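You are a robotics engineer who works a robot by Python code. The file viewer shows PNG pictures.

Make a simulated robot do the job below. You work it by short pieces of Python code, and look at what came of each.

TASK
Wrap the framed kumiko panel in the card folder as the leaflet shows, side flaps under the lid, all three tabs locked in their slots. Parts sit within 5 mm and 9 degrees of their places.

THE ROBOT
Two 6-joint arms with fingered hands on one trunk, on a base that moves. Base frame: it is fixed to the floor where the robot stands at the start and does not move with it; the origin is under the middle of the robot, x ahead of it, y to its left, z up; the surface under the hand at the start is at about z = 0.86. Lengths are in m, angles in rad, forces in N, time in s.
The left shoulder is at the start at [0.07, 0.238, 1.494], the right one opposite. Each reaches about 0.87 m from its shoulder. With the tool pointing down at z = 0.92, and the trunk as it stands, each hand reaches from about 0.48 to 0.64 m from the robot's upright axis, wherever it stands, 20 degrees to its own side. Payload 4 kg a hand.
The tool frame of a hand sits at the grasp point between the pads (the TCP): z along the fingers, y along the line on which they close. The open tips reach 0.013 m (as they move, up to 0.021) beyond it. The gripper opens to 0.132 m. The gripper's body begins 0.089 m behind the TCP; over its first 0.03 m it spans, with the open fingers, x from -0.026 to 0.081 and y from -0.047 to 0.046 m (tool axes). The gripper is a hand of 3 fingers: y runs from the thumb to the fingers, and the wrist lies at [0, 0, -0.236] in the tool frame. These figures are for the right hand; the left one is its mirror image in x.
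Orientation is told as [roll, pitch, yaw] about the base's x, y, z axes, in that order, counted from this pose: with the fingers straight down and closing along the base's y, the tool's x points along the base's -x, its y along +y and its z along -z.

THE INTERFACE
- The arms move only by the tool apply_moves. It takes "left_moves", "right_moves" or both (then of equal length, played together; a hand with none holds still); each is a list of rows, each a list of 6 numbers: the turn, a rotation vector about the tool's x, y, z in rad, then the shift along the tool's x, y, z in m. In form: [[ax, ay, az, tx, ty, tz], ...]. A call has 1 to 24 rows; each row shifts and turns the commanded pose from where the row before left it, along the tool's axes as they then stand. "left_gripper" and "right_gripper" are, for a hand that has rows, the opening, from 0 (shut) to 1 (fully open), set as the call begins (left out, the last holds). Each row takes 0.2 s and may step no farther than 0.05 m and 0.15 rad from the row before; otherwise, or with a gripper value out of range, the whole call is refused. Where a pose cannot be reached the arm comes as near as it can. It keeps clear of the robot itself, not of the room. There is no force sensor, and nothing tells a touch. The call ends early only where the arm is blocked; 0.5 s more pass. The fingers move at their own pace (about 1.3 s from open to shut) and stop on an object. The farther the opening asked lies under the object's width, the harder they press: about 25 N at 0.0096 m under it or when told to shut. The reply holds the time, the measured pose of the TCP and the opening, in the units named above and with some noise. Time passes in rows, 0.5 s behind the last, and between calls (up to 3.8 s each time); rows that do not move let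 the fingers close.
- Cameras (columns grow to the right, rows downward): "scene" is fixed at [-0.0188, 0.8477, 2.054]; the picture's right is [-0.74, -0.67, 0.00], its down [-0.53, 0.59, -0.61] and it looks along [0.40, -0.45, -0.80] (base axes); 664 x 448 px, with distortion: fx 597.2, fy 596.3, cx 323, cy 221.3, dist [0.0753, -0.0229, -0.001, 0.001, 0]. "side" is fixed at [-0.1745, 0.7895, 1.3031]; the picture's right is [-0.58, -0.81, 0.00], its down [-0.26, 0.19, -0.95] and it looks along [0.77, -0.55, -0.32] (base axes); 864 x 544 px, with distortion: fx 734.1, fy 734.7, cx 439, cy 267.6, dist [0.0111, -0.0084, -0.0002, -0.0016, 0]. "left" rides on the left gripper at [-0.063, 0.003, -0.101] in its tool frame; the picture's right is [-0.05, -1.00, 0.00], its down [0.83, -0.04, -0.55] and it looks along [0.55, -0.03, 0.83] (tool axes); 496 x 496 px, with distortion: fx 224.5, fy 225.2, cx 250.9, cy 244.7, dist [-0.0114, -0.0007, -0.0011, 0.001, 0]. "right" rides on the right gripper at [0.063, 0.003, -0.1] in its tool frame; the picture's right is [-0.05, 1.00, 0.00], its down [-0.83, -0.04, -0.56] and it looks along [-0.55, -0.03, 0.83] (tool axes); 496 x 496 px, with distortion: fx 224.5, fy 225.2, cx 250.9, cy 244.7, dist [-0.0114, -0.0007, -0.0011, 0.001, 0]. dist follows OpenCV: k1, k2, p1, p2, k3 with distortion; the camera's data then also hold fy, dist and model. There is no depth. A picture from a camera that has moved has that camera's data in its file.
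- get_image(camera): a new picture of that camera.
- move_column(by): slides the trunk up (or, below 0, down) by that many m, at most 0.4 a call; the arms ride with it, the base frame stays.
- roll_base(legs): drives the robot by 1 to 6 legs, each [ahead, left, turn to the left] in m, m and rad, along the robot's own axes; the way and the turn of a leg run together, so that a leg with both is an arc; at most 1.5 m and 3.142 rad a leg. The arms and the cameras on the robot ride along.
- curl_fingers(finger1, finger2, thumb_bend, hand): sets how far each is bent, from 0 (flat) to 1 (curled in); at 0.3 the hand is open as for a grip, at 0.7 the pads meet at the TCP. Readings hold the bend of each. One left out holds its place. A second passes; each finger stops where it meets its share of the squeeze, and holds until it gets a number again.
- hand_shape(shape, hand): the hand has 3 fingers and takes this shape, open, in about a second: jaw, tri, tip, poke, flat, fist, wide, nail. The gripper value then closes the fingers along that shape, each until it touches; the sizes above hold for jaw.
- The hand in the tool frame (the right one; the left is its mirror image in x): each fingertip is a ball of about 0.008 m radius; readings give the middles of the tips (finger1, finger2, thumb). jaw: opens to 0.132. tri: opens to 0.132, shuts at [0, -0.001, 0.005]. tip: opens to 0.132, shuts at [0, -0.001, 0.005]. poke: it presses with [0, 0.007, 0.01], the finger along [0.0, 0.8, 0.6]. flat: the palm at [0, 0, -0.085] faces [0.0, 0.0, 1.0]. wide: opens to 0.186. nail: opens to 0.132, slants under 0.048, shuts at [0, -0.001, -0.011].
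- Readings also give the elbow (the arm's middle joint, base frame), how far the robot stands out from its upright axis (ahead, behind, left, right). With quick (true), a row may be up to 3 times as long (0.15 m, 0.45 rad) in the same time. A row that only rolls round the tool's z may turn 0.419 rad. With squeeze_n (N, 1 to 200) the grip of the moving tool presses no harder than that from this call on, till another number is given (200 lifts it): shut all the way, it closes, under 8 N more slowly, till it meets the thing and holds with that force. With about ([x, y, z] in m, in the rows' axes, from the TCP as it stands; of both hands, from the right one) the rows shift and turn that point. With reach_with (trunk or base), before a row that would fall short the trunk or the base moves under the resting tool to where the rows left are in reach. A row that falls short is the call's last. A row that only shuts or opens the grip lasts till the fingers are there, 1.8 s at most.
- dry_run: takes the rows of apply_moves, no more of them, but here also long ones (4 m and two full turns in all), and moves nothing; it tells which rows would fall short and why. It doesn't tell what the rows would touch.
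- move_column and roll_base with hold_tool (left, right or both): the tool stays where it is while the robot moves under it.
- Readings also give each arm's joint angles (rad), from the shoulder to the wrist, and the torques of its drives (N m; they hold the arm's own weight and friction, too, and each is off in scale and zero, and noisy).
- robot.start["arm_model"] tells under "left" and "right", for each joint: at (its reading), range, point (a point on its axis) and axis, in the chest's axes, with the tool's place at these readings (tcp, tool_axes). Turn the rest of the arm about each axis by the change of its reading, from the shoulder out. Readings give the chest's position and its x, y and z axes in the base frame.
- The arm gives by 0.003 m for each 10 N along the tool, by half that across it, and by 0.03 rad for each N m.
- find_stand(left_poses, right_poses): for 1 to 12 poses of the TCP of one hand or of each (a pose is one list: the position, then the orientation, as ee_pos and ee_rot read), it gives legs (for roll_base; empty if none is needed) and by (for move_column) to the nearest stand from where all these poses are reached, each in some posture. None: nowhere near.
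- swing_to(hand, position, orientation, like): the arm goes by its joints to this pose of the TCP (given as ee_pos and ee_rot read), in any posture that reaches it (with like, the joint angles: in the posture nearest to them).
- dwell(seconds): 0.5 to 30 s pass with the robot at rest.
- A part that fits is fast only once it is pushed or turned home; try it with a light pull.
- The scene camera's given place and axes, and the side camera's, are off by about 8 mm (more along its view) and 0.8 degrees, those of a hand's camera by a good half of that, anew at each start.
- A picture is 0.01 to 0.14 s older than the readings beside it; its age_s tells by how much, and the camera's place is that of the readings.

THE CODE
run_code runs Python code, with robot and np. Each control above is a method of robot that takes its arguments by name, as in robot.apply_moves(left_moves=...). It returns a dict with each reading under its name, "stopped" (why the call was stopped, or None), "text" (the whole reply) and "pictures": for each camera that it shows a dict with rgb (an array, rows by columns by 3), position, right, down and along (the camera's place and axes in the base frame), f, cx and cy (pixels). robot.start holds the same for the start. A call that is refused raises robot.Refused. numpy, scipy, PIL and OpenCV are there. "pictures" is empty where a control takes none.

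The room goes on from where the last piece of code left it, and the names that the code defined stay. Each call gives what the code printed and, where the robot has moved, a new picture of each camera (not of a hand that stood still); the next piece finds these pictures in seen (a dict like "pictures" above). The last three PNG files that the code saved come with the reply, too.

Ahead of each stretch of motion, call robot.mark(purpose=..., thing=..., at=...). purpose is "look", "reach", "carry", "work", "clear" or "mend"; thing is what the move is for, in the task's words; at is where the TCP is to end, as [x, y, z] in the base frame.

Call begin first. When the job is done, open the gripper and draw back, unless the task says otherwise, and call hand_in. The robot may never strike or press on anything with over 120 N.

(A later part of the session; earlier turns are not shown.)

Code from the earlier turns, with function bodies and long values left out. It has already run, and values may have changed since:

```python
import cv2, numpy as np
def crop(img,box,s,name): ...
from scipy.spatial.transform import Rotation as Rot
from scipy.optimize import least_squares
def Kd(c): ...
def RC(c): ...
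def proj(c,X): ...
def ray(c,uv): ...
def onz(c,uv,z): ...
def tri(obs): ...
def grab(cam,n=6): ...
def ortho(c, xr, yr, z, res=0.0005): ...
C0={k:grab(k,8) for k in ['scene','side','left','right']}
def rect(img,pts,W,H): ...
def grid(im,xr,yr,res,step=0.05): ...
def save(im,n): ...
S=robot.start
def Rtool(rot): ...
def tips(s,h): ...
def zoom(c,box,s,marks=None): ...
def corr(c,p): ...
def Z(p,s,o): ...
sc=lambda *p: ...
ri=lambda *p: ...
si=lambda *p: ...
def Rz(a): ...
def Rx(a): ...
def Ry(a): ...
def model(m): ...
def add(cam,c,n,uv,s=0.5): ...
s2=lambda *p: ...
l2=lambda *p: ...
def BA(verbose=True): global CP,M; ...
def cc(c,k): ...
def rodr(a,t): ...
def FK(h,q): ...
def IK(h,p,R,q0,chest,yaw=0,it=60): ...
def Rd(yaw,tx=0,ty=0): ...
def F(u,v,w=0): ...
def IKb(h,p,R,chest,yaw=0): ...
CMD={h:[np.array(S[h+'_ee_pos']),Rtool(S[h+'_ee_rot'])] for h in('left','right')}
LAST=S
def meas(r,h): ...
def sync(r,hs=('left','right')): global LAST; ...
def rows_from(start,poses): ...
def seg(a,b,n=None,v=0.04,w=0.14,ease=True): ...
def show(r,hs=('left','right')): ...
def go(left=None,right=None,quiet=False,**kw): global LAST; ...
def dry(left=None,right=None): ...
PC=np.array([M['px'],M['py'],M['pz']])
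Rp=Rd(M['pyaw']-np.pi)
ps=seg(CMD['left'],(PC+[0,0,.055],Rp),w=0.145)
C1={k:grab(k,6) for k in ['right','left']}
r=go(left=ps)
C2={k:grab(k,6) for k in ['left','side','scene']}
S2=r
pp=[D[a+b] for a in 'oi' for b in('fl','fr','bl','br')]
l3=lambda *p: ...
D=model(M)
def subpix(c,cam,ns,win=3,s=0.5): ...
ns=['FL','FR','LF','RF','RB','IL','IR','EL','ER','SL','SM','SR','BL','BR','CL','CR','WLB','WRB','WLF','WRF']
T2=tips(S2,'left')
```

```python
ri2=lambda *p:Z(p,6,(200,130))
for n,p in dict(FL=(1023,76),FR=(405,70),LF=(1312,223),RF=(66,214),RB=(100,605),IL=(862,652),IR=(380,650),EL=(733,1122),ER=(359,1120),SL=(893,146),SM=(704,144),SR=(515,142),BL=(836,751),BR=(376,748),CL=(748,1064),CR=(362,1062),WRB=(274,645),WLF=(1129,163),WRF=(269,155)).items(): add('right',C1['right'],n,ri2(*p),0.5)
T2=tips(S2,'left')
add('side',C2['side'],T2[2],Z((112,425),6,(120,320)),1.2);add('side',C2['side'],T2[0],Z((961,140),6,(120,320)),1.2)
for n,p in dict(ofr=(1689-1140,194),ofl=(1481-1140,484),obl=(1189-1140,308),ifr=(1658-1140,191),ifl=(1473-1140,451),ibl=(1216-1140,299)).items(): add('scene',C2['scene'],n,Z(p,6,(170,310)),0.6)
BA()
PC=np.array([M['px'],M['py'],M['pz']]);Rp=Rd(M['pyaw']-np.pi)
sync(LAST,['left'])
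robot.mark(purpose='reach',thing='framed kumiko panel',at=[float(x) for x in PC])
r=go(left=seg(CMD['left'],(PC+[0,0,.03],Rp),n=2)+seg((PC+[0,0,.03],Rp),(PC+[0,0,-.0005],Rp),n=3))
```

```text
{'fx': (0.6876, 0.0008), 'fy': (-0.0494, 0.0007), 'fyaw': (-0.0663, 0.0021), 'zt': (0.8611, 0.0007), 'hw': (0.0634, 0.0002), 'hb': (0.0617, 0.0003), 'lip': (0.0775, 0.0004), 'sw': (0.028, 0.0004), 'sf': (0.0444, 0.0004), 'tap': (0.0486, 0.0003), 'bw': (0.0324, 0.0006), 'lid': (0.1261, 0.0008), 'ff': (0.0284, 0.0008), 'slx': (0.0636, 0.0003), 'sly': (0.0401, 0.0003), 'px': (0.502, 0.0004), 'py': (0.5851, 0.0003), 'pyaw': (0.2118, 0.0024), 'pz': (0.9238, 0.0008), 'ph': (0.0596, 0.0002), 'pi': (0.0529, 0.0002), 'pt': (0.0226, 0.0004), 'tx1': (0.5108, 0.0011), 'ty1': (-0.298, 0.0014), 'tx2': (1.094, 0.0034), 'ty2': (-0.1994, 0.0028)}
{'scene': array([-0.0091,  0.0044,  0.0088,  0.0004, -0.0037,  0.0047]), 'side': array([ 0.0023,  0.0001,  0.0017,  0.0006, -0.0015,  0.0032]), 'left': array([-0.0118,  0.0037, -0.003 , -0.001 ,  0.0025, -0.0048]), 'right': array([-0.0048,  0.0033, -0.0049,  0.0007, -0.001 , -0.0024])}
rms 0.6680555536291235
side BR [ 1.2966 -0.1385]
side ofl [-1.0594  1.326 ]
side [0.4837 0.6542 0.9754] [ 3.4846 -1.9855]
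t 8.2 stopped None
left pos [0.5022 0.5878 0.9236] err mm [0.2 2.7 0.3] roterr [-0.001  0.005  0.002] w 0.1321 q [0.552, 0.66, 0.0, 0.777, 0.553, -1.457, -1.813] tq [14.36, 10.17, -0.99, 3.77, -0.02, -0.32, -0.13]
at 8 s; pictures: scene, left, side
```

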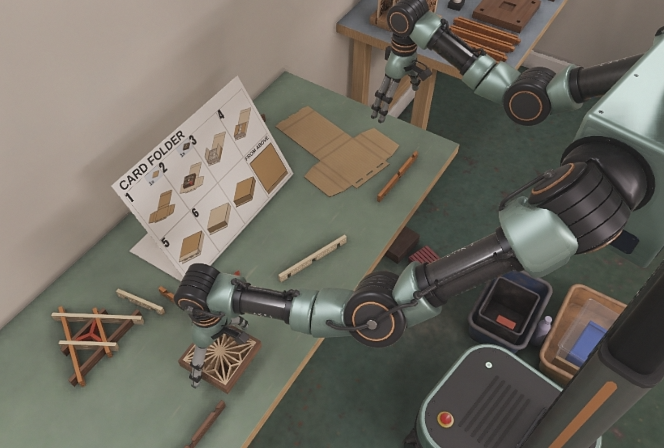

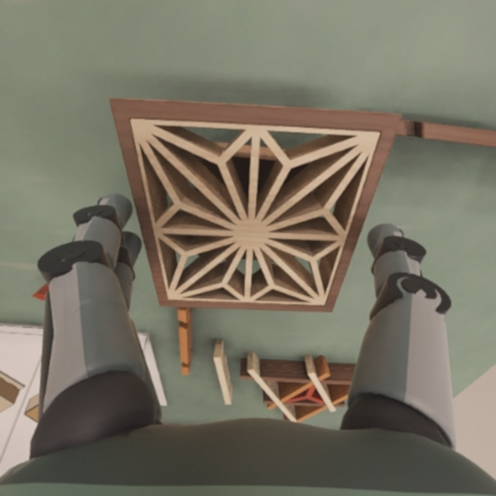

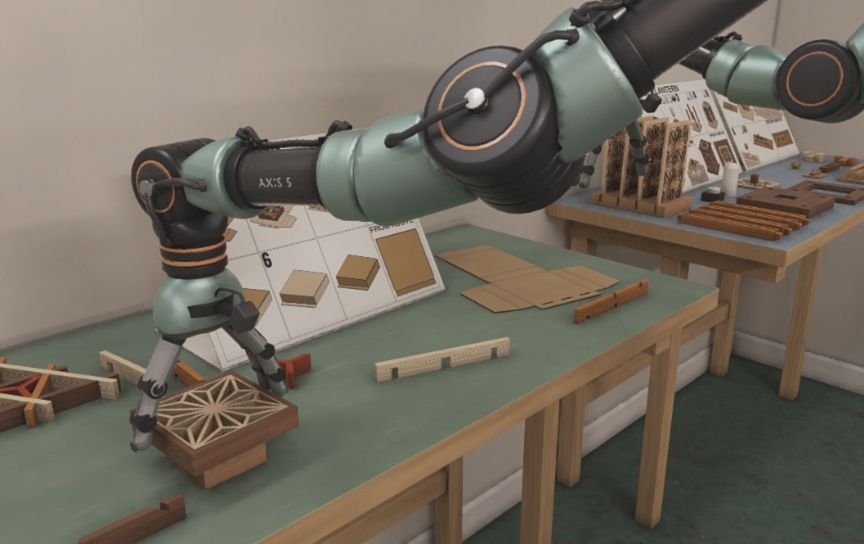

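```python
CMD['left']=[CMD['left'][0]+[.0015,.0033,-.0009],Rot.from_rotvec([.001,.004,.002]).as_matrix()@CMD['left'][1]]
C3={k:grab(k,6) for k in ['left','side']};S3=LAST
r=go(left=[tuple(CMD['left'])],left_gripper=0.0,squeeze_n=18)
print(r['left_fingertips'],r['left_bend'])
C4={k:grab(k,6) for k in ['left','side']};S4=r
save(np.hstack([zoom(C4['side'],(110,370,320,500),4,proj(cc(C4['side'],'side'),tips(r,'left'))),zoom(C4['left'],(80,80,420,340),2)]),'a.png')
if 0.11<r['left_width']<0.125:
    robot.mark(purpose='carry',thing='framed kumiko panel',at=[0.52,0.50,0.985])
    p,R=CMD['left']
    r=go(left=[(p+[0,0,z],R) for z in(.006,.018)]+seg((p+[0,0,.018],R),([0.52,0.50,0.985],R),n=4))
    print(r['left_fingertips'])
```

```text
t 10.1 stopped None
left pos [0.5025 0.5847 0.9236] err mm [-1.  -3.7  1.2] roterr [-0.001  0.001 -0.   ] w 0.1158 q [0.538, 0.663, 0.0, 0.799, 0.559, -1.464, -1.803] tq [15.21, 10.63, -1.14, 3.65, 0.02, -0.27, -0.13]
[[-0.0118, 0.0656, 0.0054], [0.0115, 0.0651, 0.0046], [-0.0002, -0.0667, 0.0053]] [0.35, 0.35, 0.35]
t 11.8 stopped None
left pos [0.5163 0.4975 0.9863] err mm [-3.7 -2.5  1.3] roterr [0.    0.    0.001] w 0.1157 q [0.431, 0.614, 0.0, 1.255, 0.557, -1.738, -1.539] tq [15.39, 8.65, -1.03, 3.64, 0.0, -0.22, -0.18]
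[[-0.0118, 0.0656, 0.0054], [0.0115, 0.0651, 0.0046], [-0.0002, -0.0667, 0.0053]]
at 12 s; pictures: scene, left, side, a.png
```

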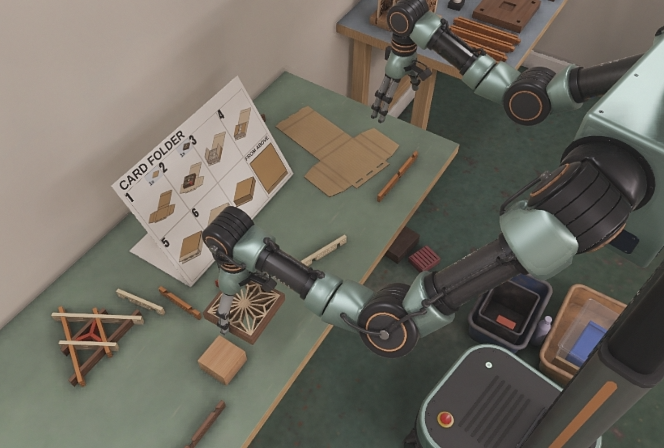

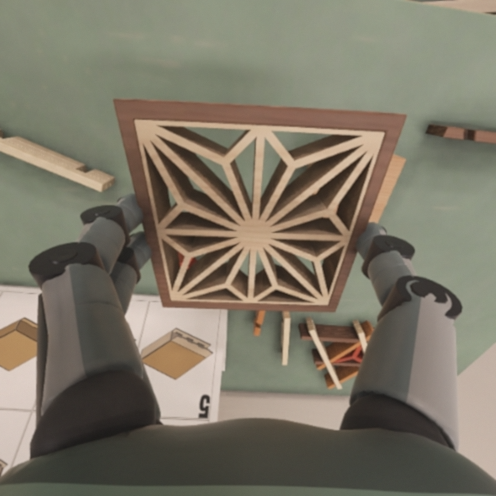

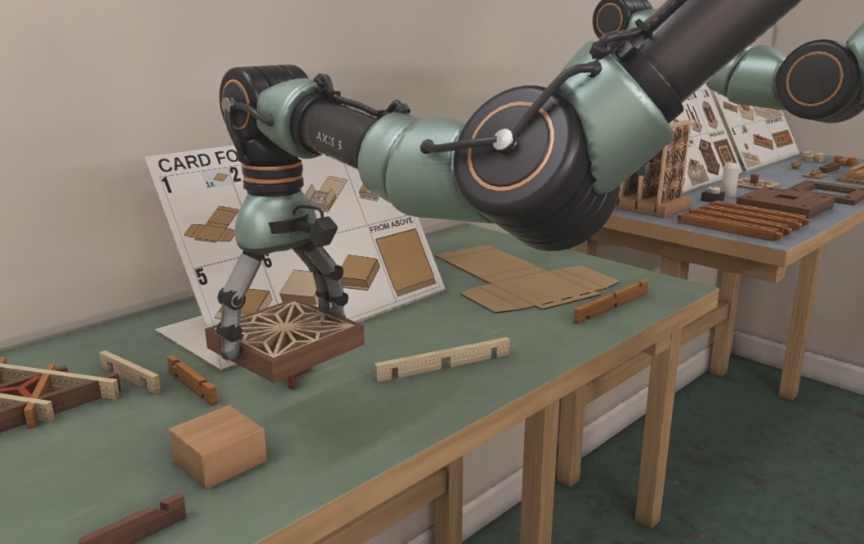

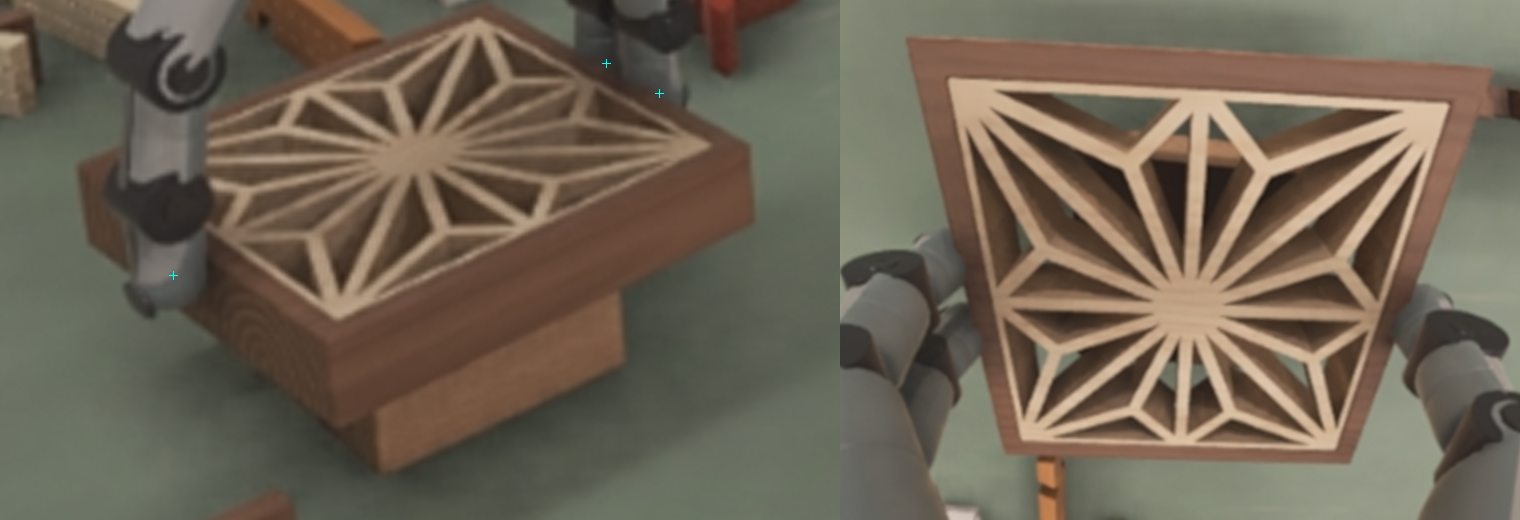

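```python
HC={}
for h in('left','right'):
    p,R=meas(S,h);c=S['pictures'][h];HC[h]=(R.T@(c['position']-p),RC(c)@R)
    print(h,HC[h])
def tcp_from(c,h):
    R=RC(c).T@HC[h][1];return c['position']-R@HC[h][0],R
C5={k:grab(k,6) for k in ['left']}
for c,s in[(C0,S),(C2,S2),(C3,S3),(C4,S4),(C5,LAST)]: print(tcp_from(c['left'],'left')[0],s['left_ee_pos'])
for i in range(4):
    g=robot.get_image(camera='left');print(g['pictures']['left']['position'],g.keys())
print(CMD['left'][0]);print(LAST['text'])
```

```text
left (array([-0.0638,  0.0041, -0.1002]), array([[-0.0503, -0.9987,  0.0002],
       [ 0.8301, -0.042 , -0.556 ],
       [ 0.5553, -0.0278,  0.8312]]))
right (array([ 0.061 ,  0.0025, -0.0994]), array([[-0.0501,  0.9987, -0.0005],
       [-0.8308, -0.042 , -0.555 ],
       [-0.5544, -0.0274,  0.8318]]))
[0.3403 0.6604 1.0555] [0.3403, 0.6604, 1.0555]
[0.4992 0.5844 0.9799] [0.4991, 0.5809, 0.9795]
[0.5047 0.5885 0.9235] [0.5022, 0.5878, 0.9236]
[0.5027 0.5873 0.9239] [0.5025, 0.5847, 0.9236]
[0.5185 0.4993 0.9855] [0.5163, 0.4975, 0.9863]
[0.4574 0.4816 1.0859] dict_keys(['stopped', 'text', 'taken', 'pictures'])
[0.4574 0.4816 1.0859] dict_keys(['stopped', 'text', 'taken', 'pictures'])
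[0.4574 0.4816 1.0859] dict_keys(['stopped', 'text', 'taken', 'pictures'])
[0.4574 0.4816 1.0859] dict_keys(['stopped', 'text', 'taken', 'pictures'])
[0.52  0.5   0.985]
time: 11.8
left_ee_pos: [0.5163, 0.4975, 0.9863]
left_ee_rot: [-0.002, -0.004, -2.927]
left_width: 0.1157
left_shape: jaw
left_bend: [0.35, 0.35, 0.35]
left_fingertips: [[-0.0118, 0.0656, 0.0054], [0.0115, 0.0651, 0.0046], [-0.0002, -0.0667, 0.0053]]
left_joint angles: [0.431, 0.614, 0.0, 1.255, 0.557, -1.738, -1.539]
left_joint torques: [15.39, 8.65, -1.03, 3.64, 0.0, -0.22, -0.18]
left_elbow: [0.2108, 0.4231, 1.1963]
right_ee_pos: [0.6213, -0.1276, 1.0614]
right_ee_rot: [-0.001, 0.001, -0.004]
right_width: 0.1318
right_shape: jaw
right_bend: [0.3, 0.3, 0.3]
right_fingertips: [[0.012, 0.0739, 0.0047], [-0.0124, 0.0736, 0.0053], [-0.0004, -0.0748, 0.0042]]
right_joint angles: [0.789, -0.223, 0.0, 1.11, -0.168, -1.906, -1.464]
right_joint torques: [13.33, -2.97, -0.38, 6.1, 0.25, -0.27, -0.16]
right_elbow: [0.3133, -0.1662, 1.2253]
left joints allow a turn about the tool's z of: [1.396, -4.538]
trunk travel left (down, up): [-0.87, 0.07]
robot x, y, heading: [-0.0039, -0.0029, -0.004]
stands out: [0.663, 0.235, 0.575, 0.302]
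chest position: [0.0043, 0.0007, 1.4235]
chest axes: [[1.0, 0.0001, -0.0033], [-0.0001, 1.0, -0.0012], [0.0033, 0.0012, 1.0]]
at 12 s; pictures: none, as the robot has not moved
```

```python
HC['left']=(np.array([-0.063,0.003,-0.101]),HC['left'][1]);HC['right']=(np.array([0.063,0.003,-0.100]),HC['right'][1])
hd=-0.21;bx,by=0.12,-0.01
tgt=(np.array([0.52,0.115,0.955]),Rd(M['fyaw']-hd-np.pi))
print('after roll',Rz(hd)@tgt[0]+[bx,by,0])
ps=seg(CMD['left'],tgt,v=0.045)
q=np.array(LAST['left_joint angles'])
for p,R in ps[::2]+ps[-1:]:
    q,e,mg,pts=IK('left',p,R,q,np.array(LAST['chest position']));print(p,q.round(2),round(e,4),round(mg,2))
dry(left=ps)
```

```text
after roll [ 0.6525 -0.0059  0.955 ]
[0.52   0.4786 0.9833] [ 0.44  0.57  0.    1.25  0.52 -1.74 -1.53] 0.0 0.27
[0.52   0.3931 0.9767] [ 0.38  0.41  0.    1.42  0.39 -1.82 -1.44] 0.0 0.19
[0.52   0.3075 0.97  ] [ 0.36  0.19  0.    1.51  0.19 -1.87 -1.4 ] 0.0 0.13
[0.52   0.2219 0.9633] [ 0.35 -0.04  0.    1.52 -0.04 -1.87 -1.4 ] 0.0 0.13
[0.52   0.1364 0.9567] [ 0.36 -0.26  0.    1.45 -0.25 -1.81 -1.39] 0.0 0.14
[0.52  0.115 0.955] [ 0.36 -0.31  0.    1.42 -0.3  -1.79 -1.38] 0.0 0.09
left hand would fall short: row 9, 10 (row 9: the arm would meet the robot's body; short by 0.044 m and 0.0 rad; no clear posture reaches the last pose from here; it does with the base -0.071 m ahead and -0.071 to the left; it does with the tool turned by [-0.209, 0.157, 0.0] rad about the base axes; with reach_with the robot looks for a place from which the rows are in reach)
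left fingertips at the last pose, as now bent (base frame): [[0.514, 0.047, 0.952], [0.538, 0.05, 0.952], [0.507, 0.179, 0.952]]
at 12 s; pictures: scene, side
```

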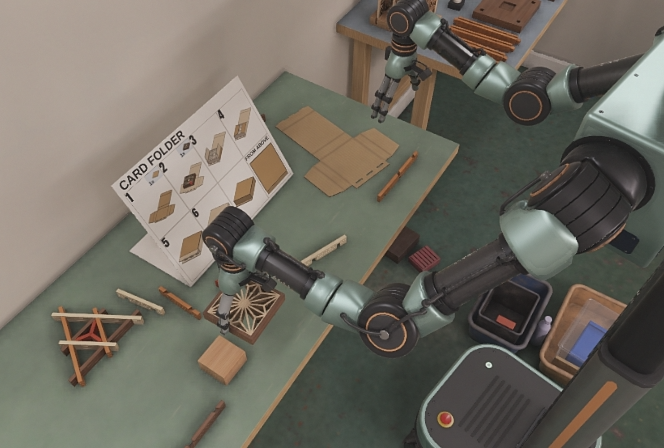

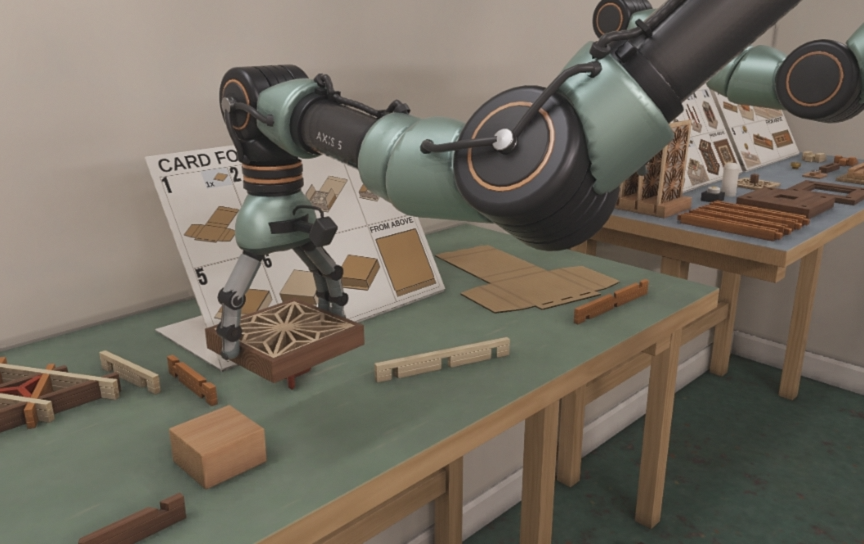

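```python
def dtxt(h,poses): return robot.dry_run(**{h+'_moves':rows_from(CMD[h],poses)})['text']
def ok(h,p,R,via=None):
    t=dtxt(h,(via or [])+[(np.array(p,float),R)]);return t.startswith('every'),t
Rr=Rd(0.15-np.pi)
for z in [0.886,0.95,1.0]:
    print('z',z)
    for x in [.52,.56,.58,.60,.62,.64,.66]:
        s=''
        for y in [.2,.16,.13,.10,.07,.04,0.0]:
            o,t=ok('left',[x,y,z],Rr,[(np.array([x,.3,z]),Rr)])
            s+=' ok ' if o else (' bod' if 'body' in t else ' -- ')
        print(x,s)
```

```text
z 0.886
0.52  ok  bod bod bod bod bod bod
0.56  ok  ok  bod bod bod bod bod
0.58  ok  ok  ok  bod bod bod bod
0.6  ok  ok  ok  ok  ok  bod bod
0.62  ok  ok  ok  ok  --  --  -- 
0.64  --  --  --  --  --  --  -- 
0.66  --  --  --  --  --  --  -- 
z 0.95
0.52  ok  bod bod bod bod bod bod
0.56  ok  ok  bod bod bod bod bod
0.58  ok  ok  ok  bod bod bod bod
0.6  ok  ok  ok  ok  bod bod bod
0.62  ok  ok  ok  ok  ok  bod bod
0.64  ok  ok  ok  ok  ok  --  -- 
0.66  ok  ok  ok  --  --  --  -- 
z 1.0
0.52  ok  bod bod bod bod bod bod
0.56  ok  ok  bod bod bod bod bod
0.58  ok  ok  bod bod bod bod bod
0.6  ok  ok  ok  bod bod bod bod
0.62  ok  ok  ok  ok  bod bod bod
0.64  ok  ok  ok  ok  ok  ok  bod
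0.66  ok  ok  ok  ok  ok  --  --
at 12 s; pictures: scene, side
```

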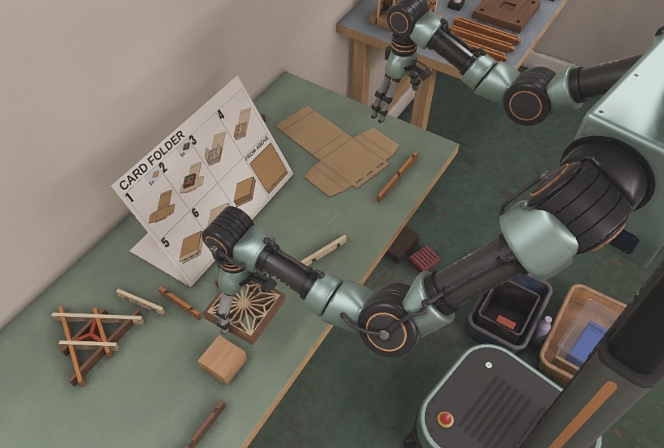

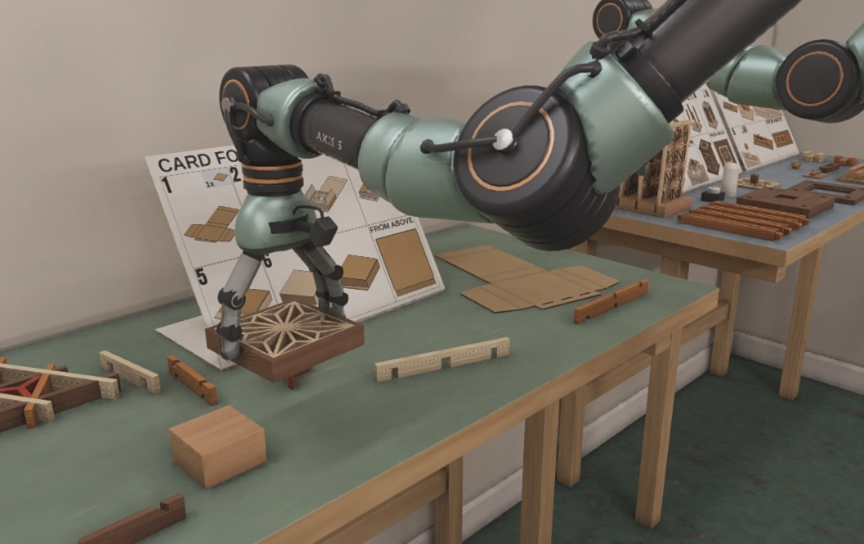

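```python
hd=-0.33;bx,by=0.09,0.02
tgt=(np.array([0.58,0.145,0.945]),Rd(M['fyaw']-hd-np.pi))
print('after roll',Rz(hd)@tgt[0]+[bx,by,0])
ps=seg(CMD['left'],tgt,v=0.045)
t=dtxt('left',ps);print(t)
if t.startswith('every'):
    robot.mark(purpose='carry',thing='framed kumiko panel',at=[0.686,-0.03,0.945])
    r=go(left=ps)
    # arc leg: chord = Rz(hd/2) * leg * sinc
    leg=Rz(-hd/2)@np.array([bx,by,0])/(np.sin(hd/2)/(hd/2))
    r=robot.roll_base(legs=[[float(leg[0]),float(leg[1]),hd]]);LAST=r;print(r['text'])
```

```text
after roll [ 0.6857 -0.0308  0.945 ]
every row is in reach
left fingertips at the last pose, as now bent (base frame): [[0.582, 0.077, 0.942], [0.605, 0.083, 0.942], [0.559, 0.207, 0.942]]
t 14.8 stopped None
left pos [0.5756 0.1427 0.9477] err mm [-4.4 -2.3  2.7] roterr [-0.004 -0.001  0.001] w 0.1157 q [0.539, -0.202, 0.0, 1.171, -0.171, -1.712, -1.227] tq [17.48, -3.8, -1.06, 4.9, -0.03, -0.28, -0.19]
time: 16.4
left_ee_pos: [0.6772, -0.0292, 0.9488]
left_ee_rot: [0.0, -0.002, 3.077]
left_width: 0.1157
left_shape: jaw
left_bend: [0.36, 0.36, 0.35]
left_fingertips: [[-0.0125, 0.0653, 0.0063], [0.0119, 0.065, 0.0062], [-0.0002, -0.0667, 0.0053]]
left_joint angles: [0.539, -0.204, 0.0, 1.169, -0.178, -1.714, -1.227]
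left_joint torques: [18.39, -3.68, -0.96, 4.58, 0.0, -0.11, -0.11]
left_elbow: [0.3891, 0.1006, 1.1694]
right_ee_pos: [0.6327, -0.3005, 1.0645]
right_ee_rot: [0.0, 0.0, -0.329]
right_width: 0.1318
right_shape: jaw
right_bend: [0.3, 0.3, 0.3]
right_fingertips: [[0.012, 0.0739, 0.0047], [-0.0124, 0.0736, 0.0053], [-0.0004, -0.0748, 0.0042]]
right_joint angles: [0.784, -0.227, 0.0, 1.119, -0.169, -1.909, -1.464]
right_joint torques: [13.53, -2.25, -0.79, 5.44, 0.35, -0.05, -0.21]
right_elbow: [0.3311, -0.2368, 1.2231]
trunk travel left (down, up): [-0.869, 0.071]
robot x, y, heading: [0.0875, 0.017, -0.328]
stands out: [0.659, 0.259, 0.303, 0.303]
chest position: [0.0906, 0.0204, 1.4224]
chest axes: [[0.9466, -0.3225, -0.0011], [0.3225, 0.9466, -0.0003], [0.0011, 0.0, 1.0]]
at 16 s; pictures: scene, right, left, side
```

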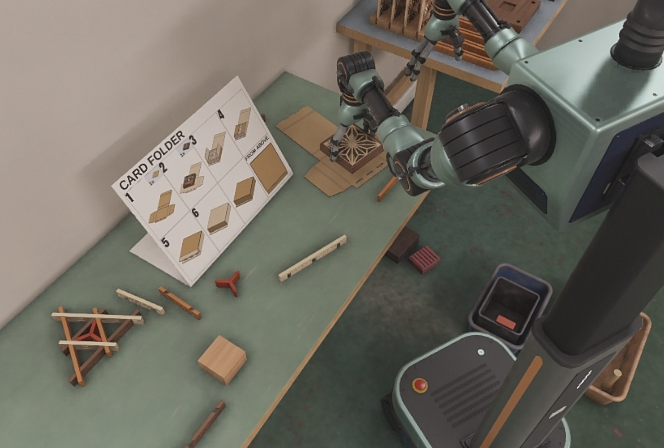

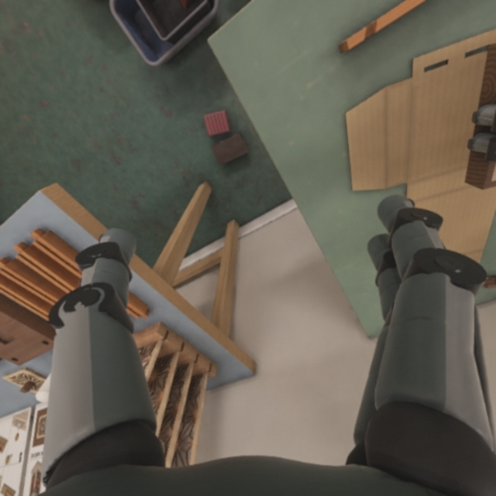

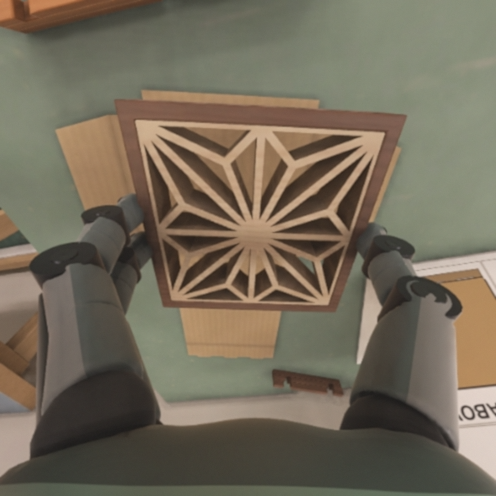

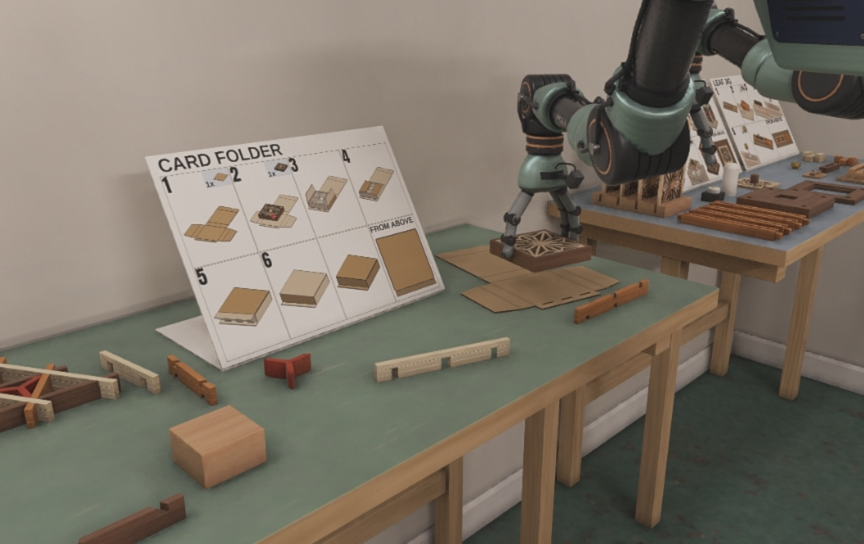

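```python
C6={k:grab(k,6) for k in ['left','right','side']};S6=LAST
D=model(M)
print(tcp_from(C6['left'],'left')[0])
ns=['FL','FR','LF','RF','EL','ER','WRF','CL','CR']
save(zoom(C6['left'],(45,75,425,375),4,proj(cc(C6['left'],'left'),[D[n] for n in ns])),'a.png')
ns=['FR','RF','RB','IR','SR','WRF','WRB']
save(zoom(C6['right'],(330,20,496,240),5,proj(cc(C6['right'],'right'),[D[n] for n in ns])),'b.png')
```

```text
[ 0.6788 -0.0291  0.9477]
at 16 s; pictures: a.png, b.png
```

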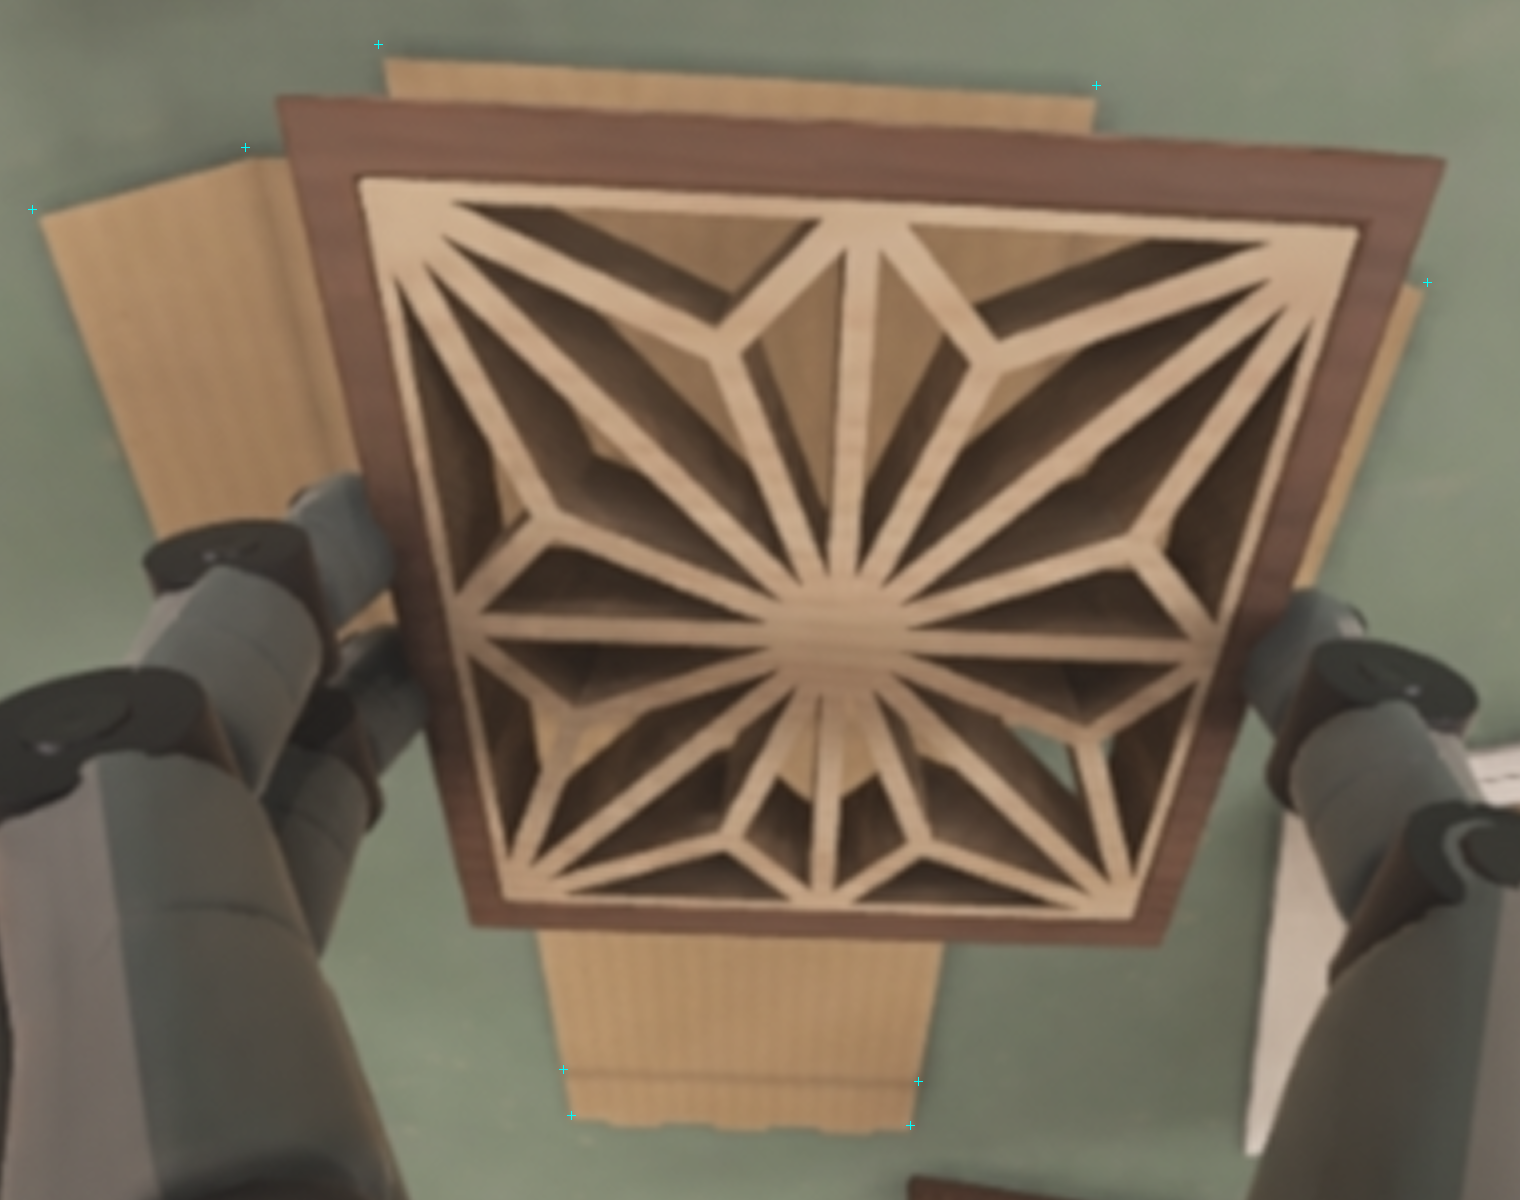

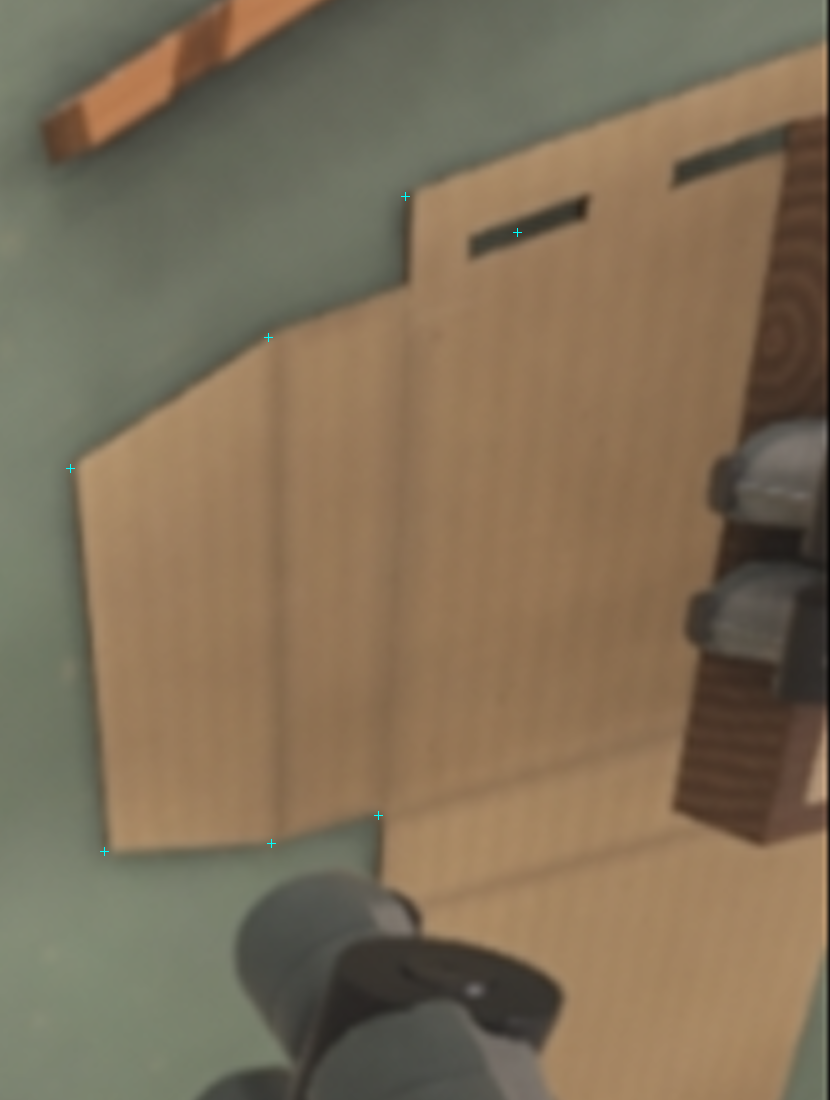

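```python
l4=lambda *p:Z(p,4,(45,75))
for n,p in dict(FR=(384,58),FL=(1097,99),RF=(41,217),LF=(1423,289),WRF=(250,158),ER=(573,1119),EL=(909,1130),CR=(565,1074),CL=(917,1085)).items(): add('left',C6['left'],n,l4(*p),0.5)
r4=lambda *p:Z(p,5,(330,20))
for n,p in dict(FR=(413,191),RF=(76,462),RB=(110,851),IR=(385,814),SR=(528,227),WRF=(275,333),WRB=(277,842)).items(): add('right',C6['right'],n,r4(*p),0.6)
BA();D=model(M)
pob=dict(ofr=(276,96),ofl=(1446,158),obl=(1160,947),obr=(471,925),ifr=(360,179),ifl=(1359,229),ibl=(1132,919),ibr=(504,899))
def ppts(n):
    a={'f':-1,'b':1}[n[1]];b={'l':1,'r':-1}[n[2]];hh=M['pi'] if n[0]=='i' else M['ph']
    return np.array([a*hh,b*hh,-M['pt'] if n[0]=='u' else 0])
def fitpose(c,obs,X0,R0):
    f=lambda x:np.concatenate([proj(c,X0+x[:3]+Rot.from_rotvec(x[3:]).as_matrix()@R0@P_)-uv for P_,uv in obs])
    o=least_squares(f,np.zeros(6));print('res',o.fun.round(1))
    return X0+o.x[:3],Rot.from_rotvec(o.x[3:]).as_matrix()@R0
c=cc(C6['left'],'left');pt,Rt=tcp_from(C6['left'],'left')
Xp,Rpn=fitpose(c,[(ppts(n),l4(*p)) for n,p in pob.items()],pt,Rz(M['fyaw']))
print(Xp,Rot.from_matrix(Rpn).as_euler('xyz'),'tcp',pt,Rot.from_matrix(Rt@np.diag([-1,1,-1])).as_euler('xyz'))
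INH=(Rt.T@(Xp-pt),Rt.T@Rpn);print(INH)
```

```text
{'fx': (0.6892, 0.0003), 'fy': (-0.0491, 0.0003), 'fyaw': (-0.0673, 0.0013), 'zt': (0.8614, 0.0005), 'hw': (0.0632, 0.0001), 'hb': (0.0616, 0.0002), 'lip': (0.0772, 0.0003), 'sw': (0.0279, 0.0003), 'sf': (0.0441, 0.0003), 'tap': (0.0488, 0.0002), 'bw': (0.0324, 0.0006), 'lid': (0.1265, 0.0008), 'ff': (0.0285, 0.0007), 'slx': (0.0635, 0.0003), 'sly': (0.0398, 0.0003), 'px': (0.502, 0.0003), 'py': (0.585, 0.0002), 'pyaw': (0.2114, 0.0018), 'pz': (0.9242, 0.0007), 'ph': (0.0595, 0.0002), 'pi': (0.0528, 0.0002), 'pt': (0.0225, 0.0004), 'tx1': (0.5123, 0.0009), 'ty1': (-0.2969, 0.0012), 'tx2': (1.0969, 0.0031), 'ty2': (-0.1998, 0.0025)}
{'scene': array([-0.0112,  0.0075,  0.0083,  0.0041, -0.0012,  0.0058]), 'side': array([ 0.0007,  0.0013,  0.0008,  0.0013, -0.0002,  0.0046]), 'left': array([-0.0131,  0.0041, -0.0035, -0.001 ,  0.0028, -0.0049]), 'right': array([-0.0009,  0.0043, -0.0059,  0.0015, -0.0013, -0.0011])}
rms 0.6798394476077108
side BR [ 1.3054 -0.0691]
side ofl [-1.1907  1.2441]
side [0.4837 0.6542 0.9754] [ 3.2506 -1.6788]
side [0.503  0.5058 0.9746] [2.4648 0.1167]
res [ 0.2  0.4 -0.1  0.4 -0.   0.   0.3  0.1 -0.4 -0.7  0.1 -0.3 -0.2  0.1  0.4  0.1]
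[ 0.6775 -0.0285  0.9485] [-0.0021 -0.0041 -0.0637] tcp [ 0.6788 -0.0291  0.9477] [-0.0004 -0.0015  3.0788]
(array([-0.0013, -0.0005, -0.0008]), array([[ 1.    ,  0.0009, -0.0056],
       [ 0.0009, -1.    , -0.0026],
       [-0.0056,  0.0026, -1.    ]]))
at 16 s; pictures: none, as the robot has not moved
```

```python
def rest(h,c=None):
    c=c or robot.get_image(camera=h)['pictures'][h]
    CMD[h]=list(tcp_from(c,h));return CMD[h]
rest('left',C6['left'])
Rt_=Rz(M['fyaw'])@INH[1].T
pt_=F(-0.0005,0,0.002+M['pt'])-Rt_@INH[0]
print(pt_)
a=(pt_+[0,0,.03],Rt_);b=(pt_+[0,0,.005],Rt_)
ps=seg(CMD['left'],a,n=3)+seg(a,b,n=3)
t=dtxt('left',ps);print(t)
if t.startswith('every'):
    robot.mark(purpose='carry',thing='framed kumiko panel',at=[float(x) for x in pt_])
    r=go(left=ps)
    C7={k:grab(k,6) for k in ['left','right','side']};print(tcp_from(C7['left'],'left')[0])
    ns=['FL','FR','LF','RF','EL','ER','WRF','WLF','CL','CR','SL','SM','SR']
    save(zoom(C7['left'],(0,50,496,420),3,proj(cc(C7['left'],'left'),[D[n] for n in ns])),'a.png')
    save(zoom(C7['side'],(440,220,680,340),6),'b.png')
```

```text
[ 0.69   -0.0497  0.8851]
every row is in reach
left fingertips at the last pose, as now bent (base frame): [[0.674, -0.115, 0.884], [0.698, -0.116, 0.884], [0.695, 0.016, 0.885]]
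t 18.2 stopped None
left pos [ 0.6917 -0.0508  0.8901] err mm [ 1.7 -1.1 -0. ] roterr [-0.001 -0.003  0.002] w 0.1157 q [0.642, -0.199, 0.0, 0.815, -0.161, -1.468, -1.169] tq [18.57, -3.74, -1.13, 4.77, -0.04, -0.32, -0.17]
[ 0.6923 -0.049   0.8896]
at 18 s; pictures: scene, right, left, side, a.png, b.png
```

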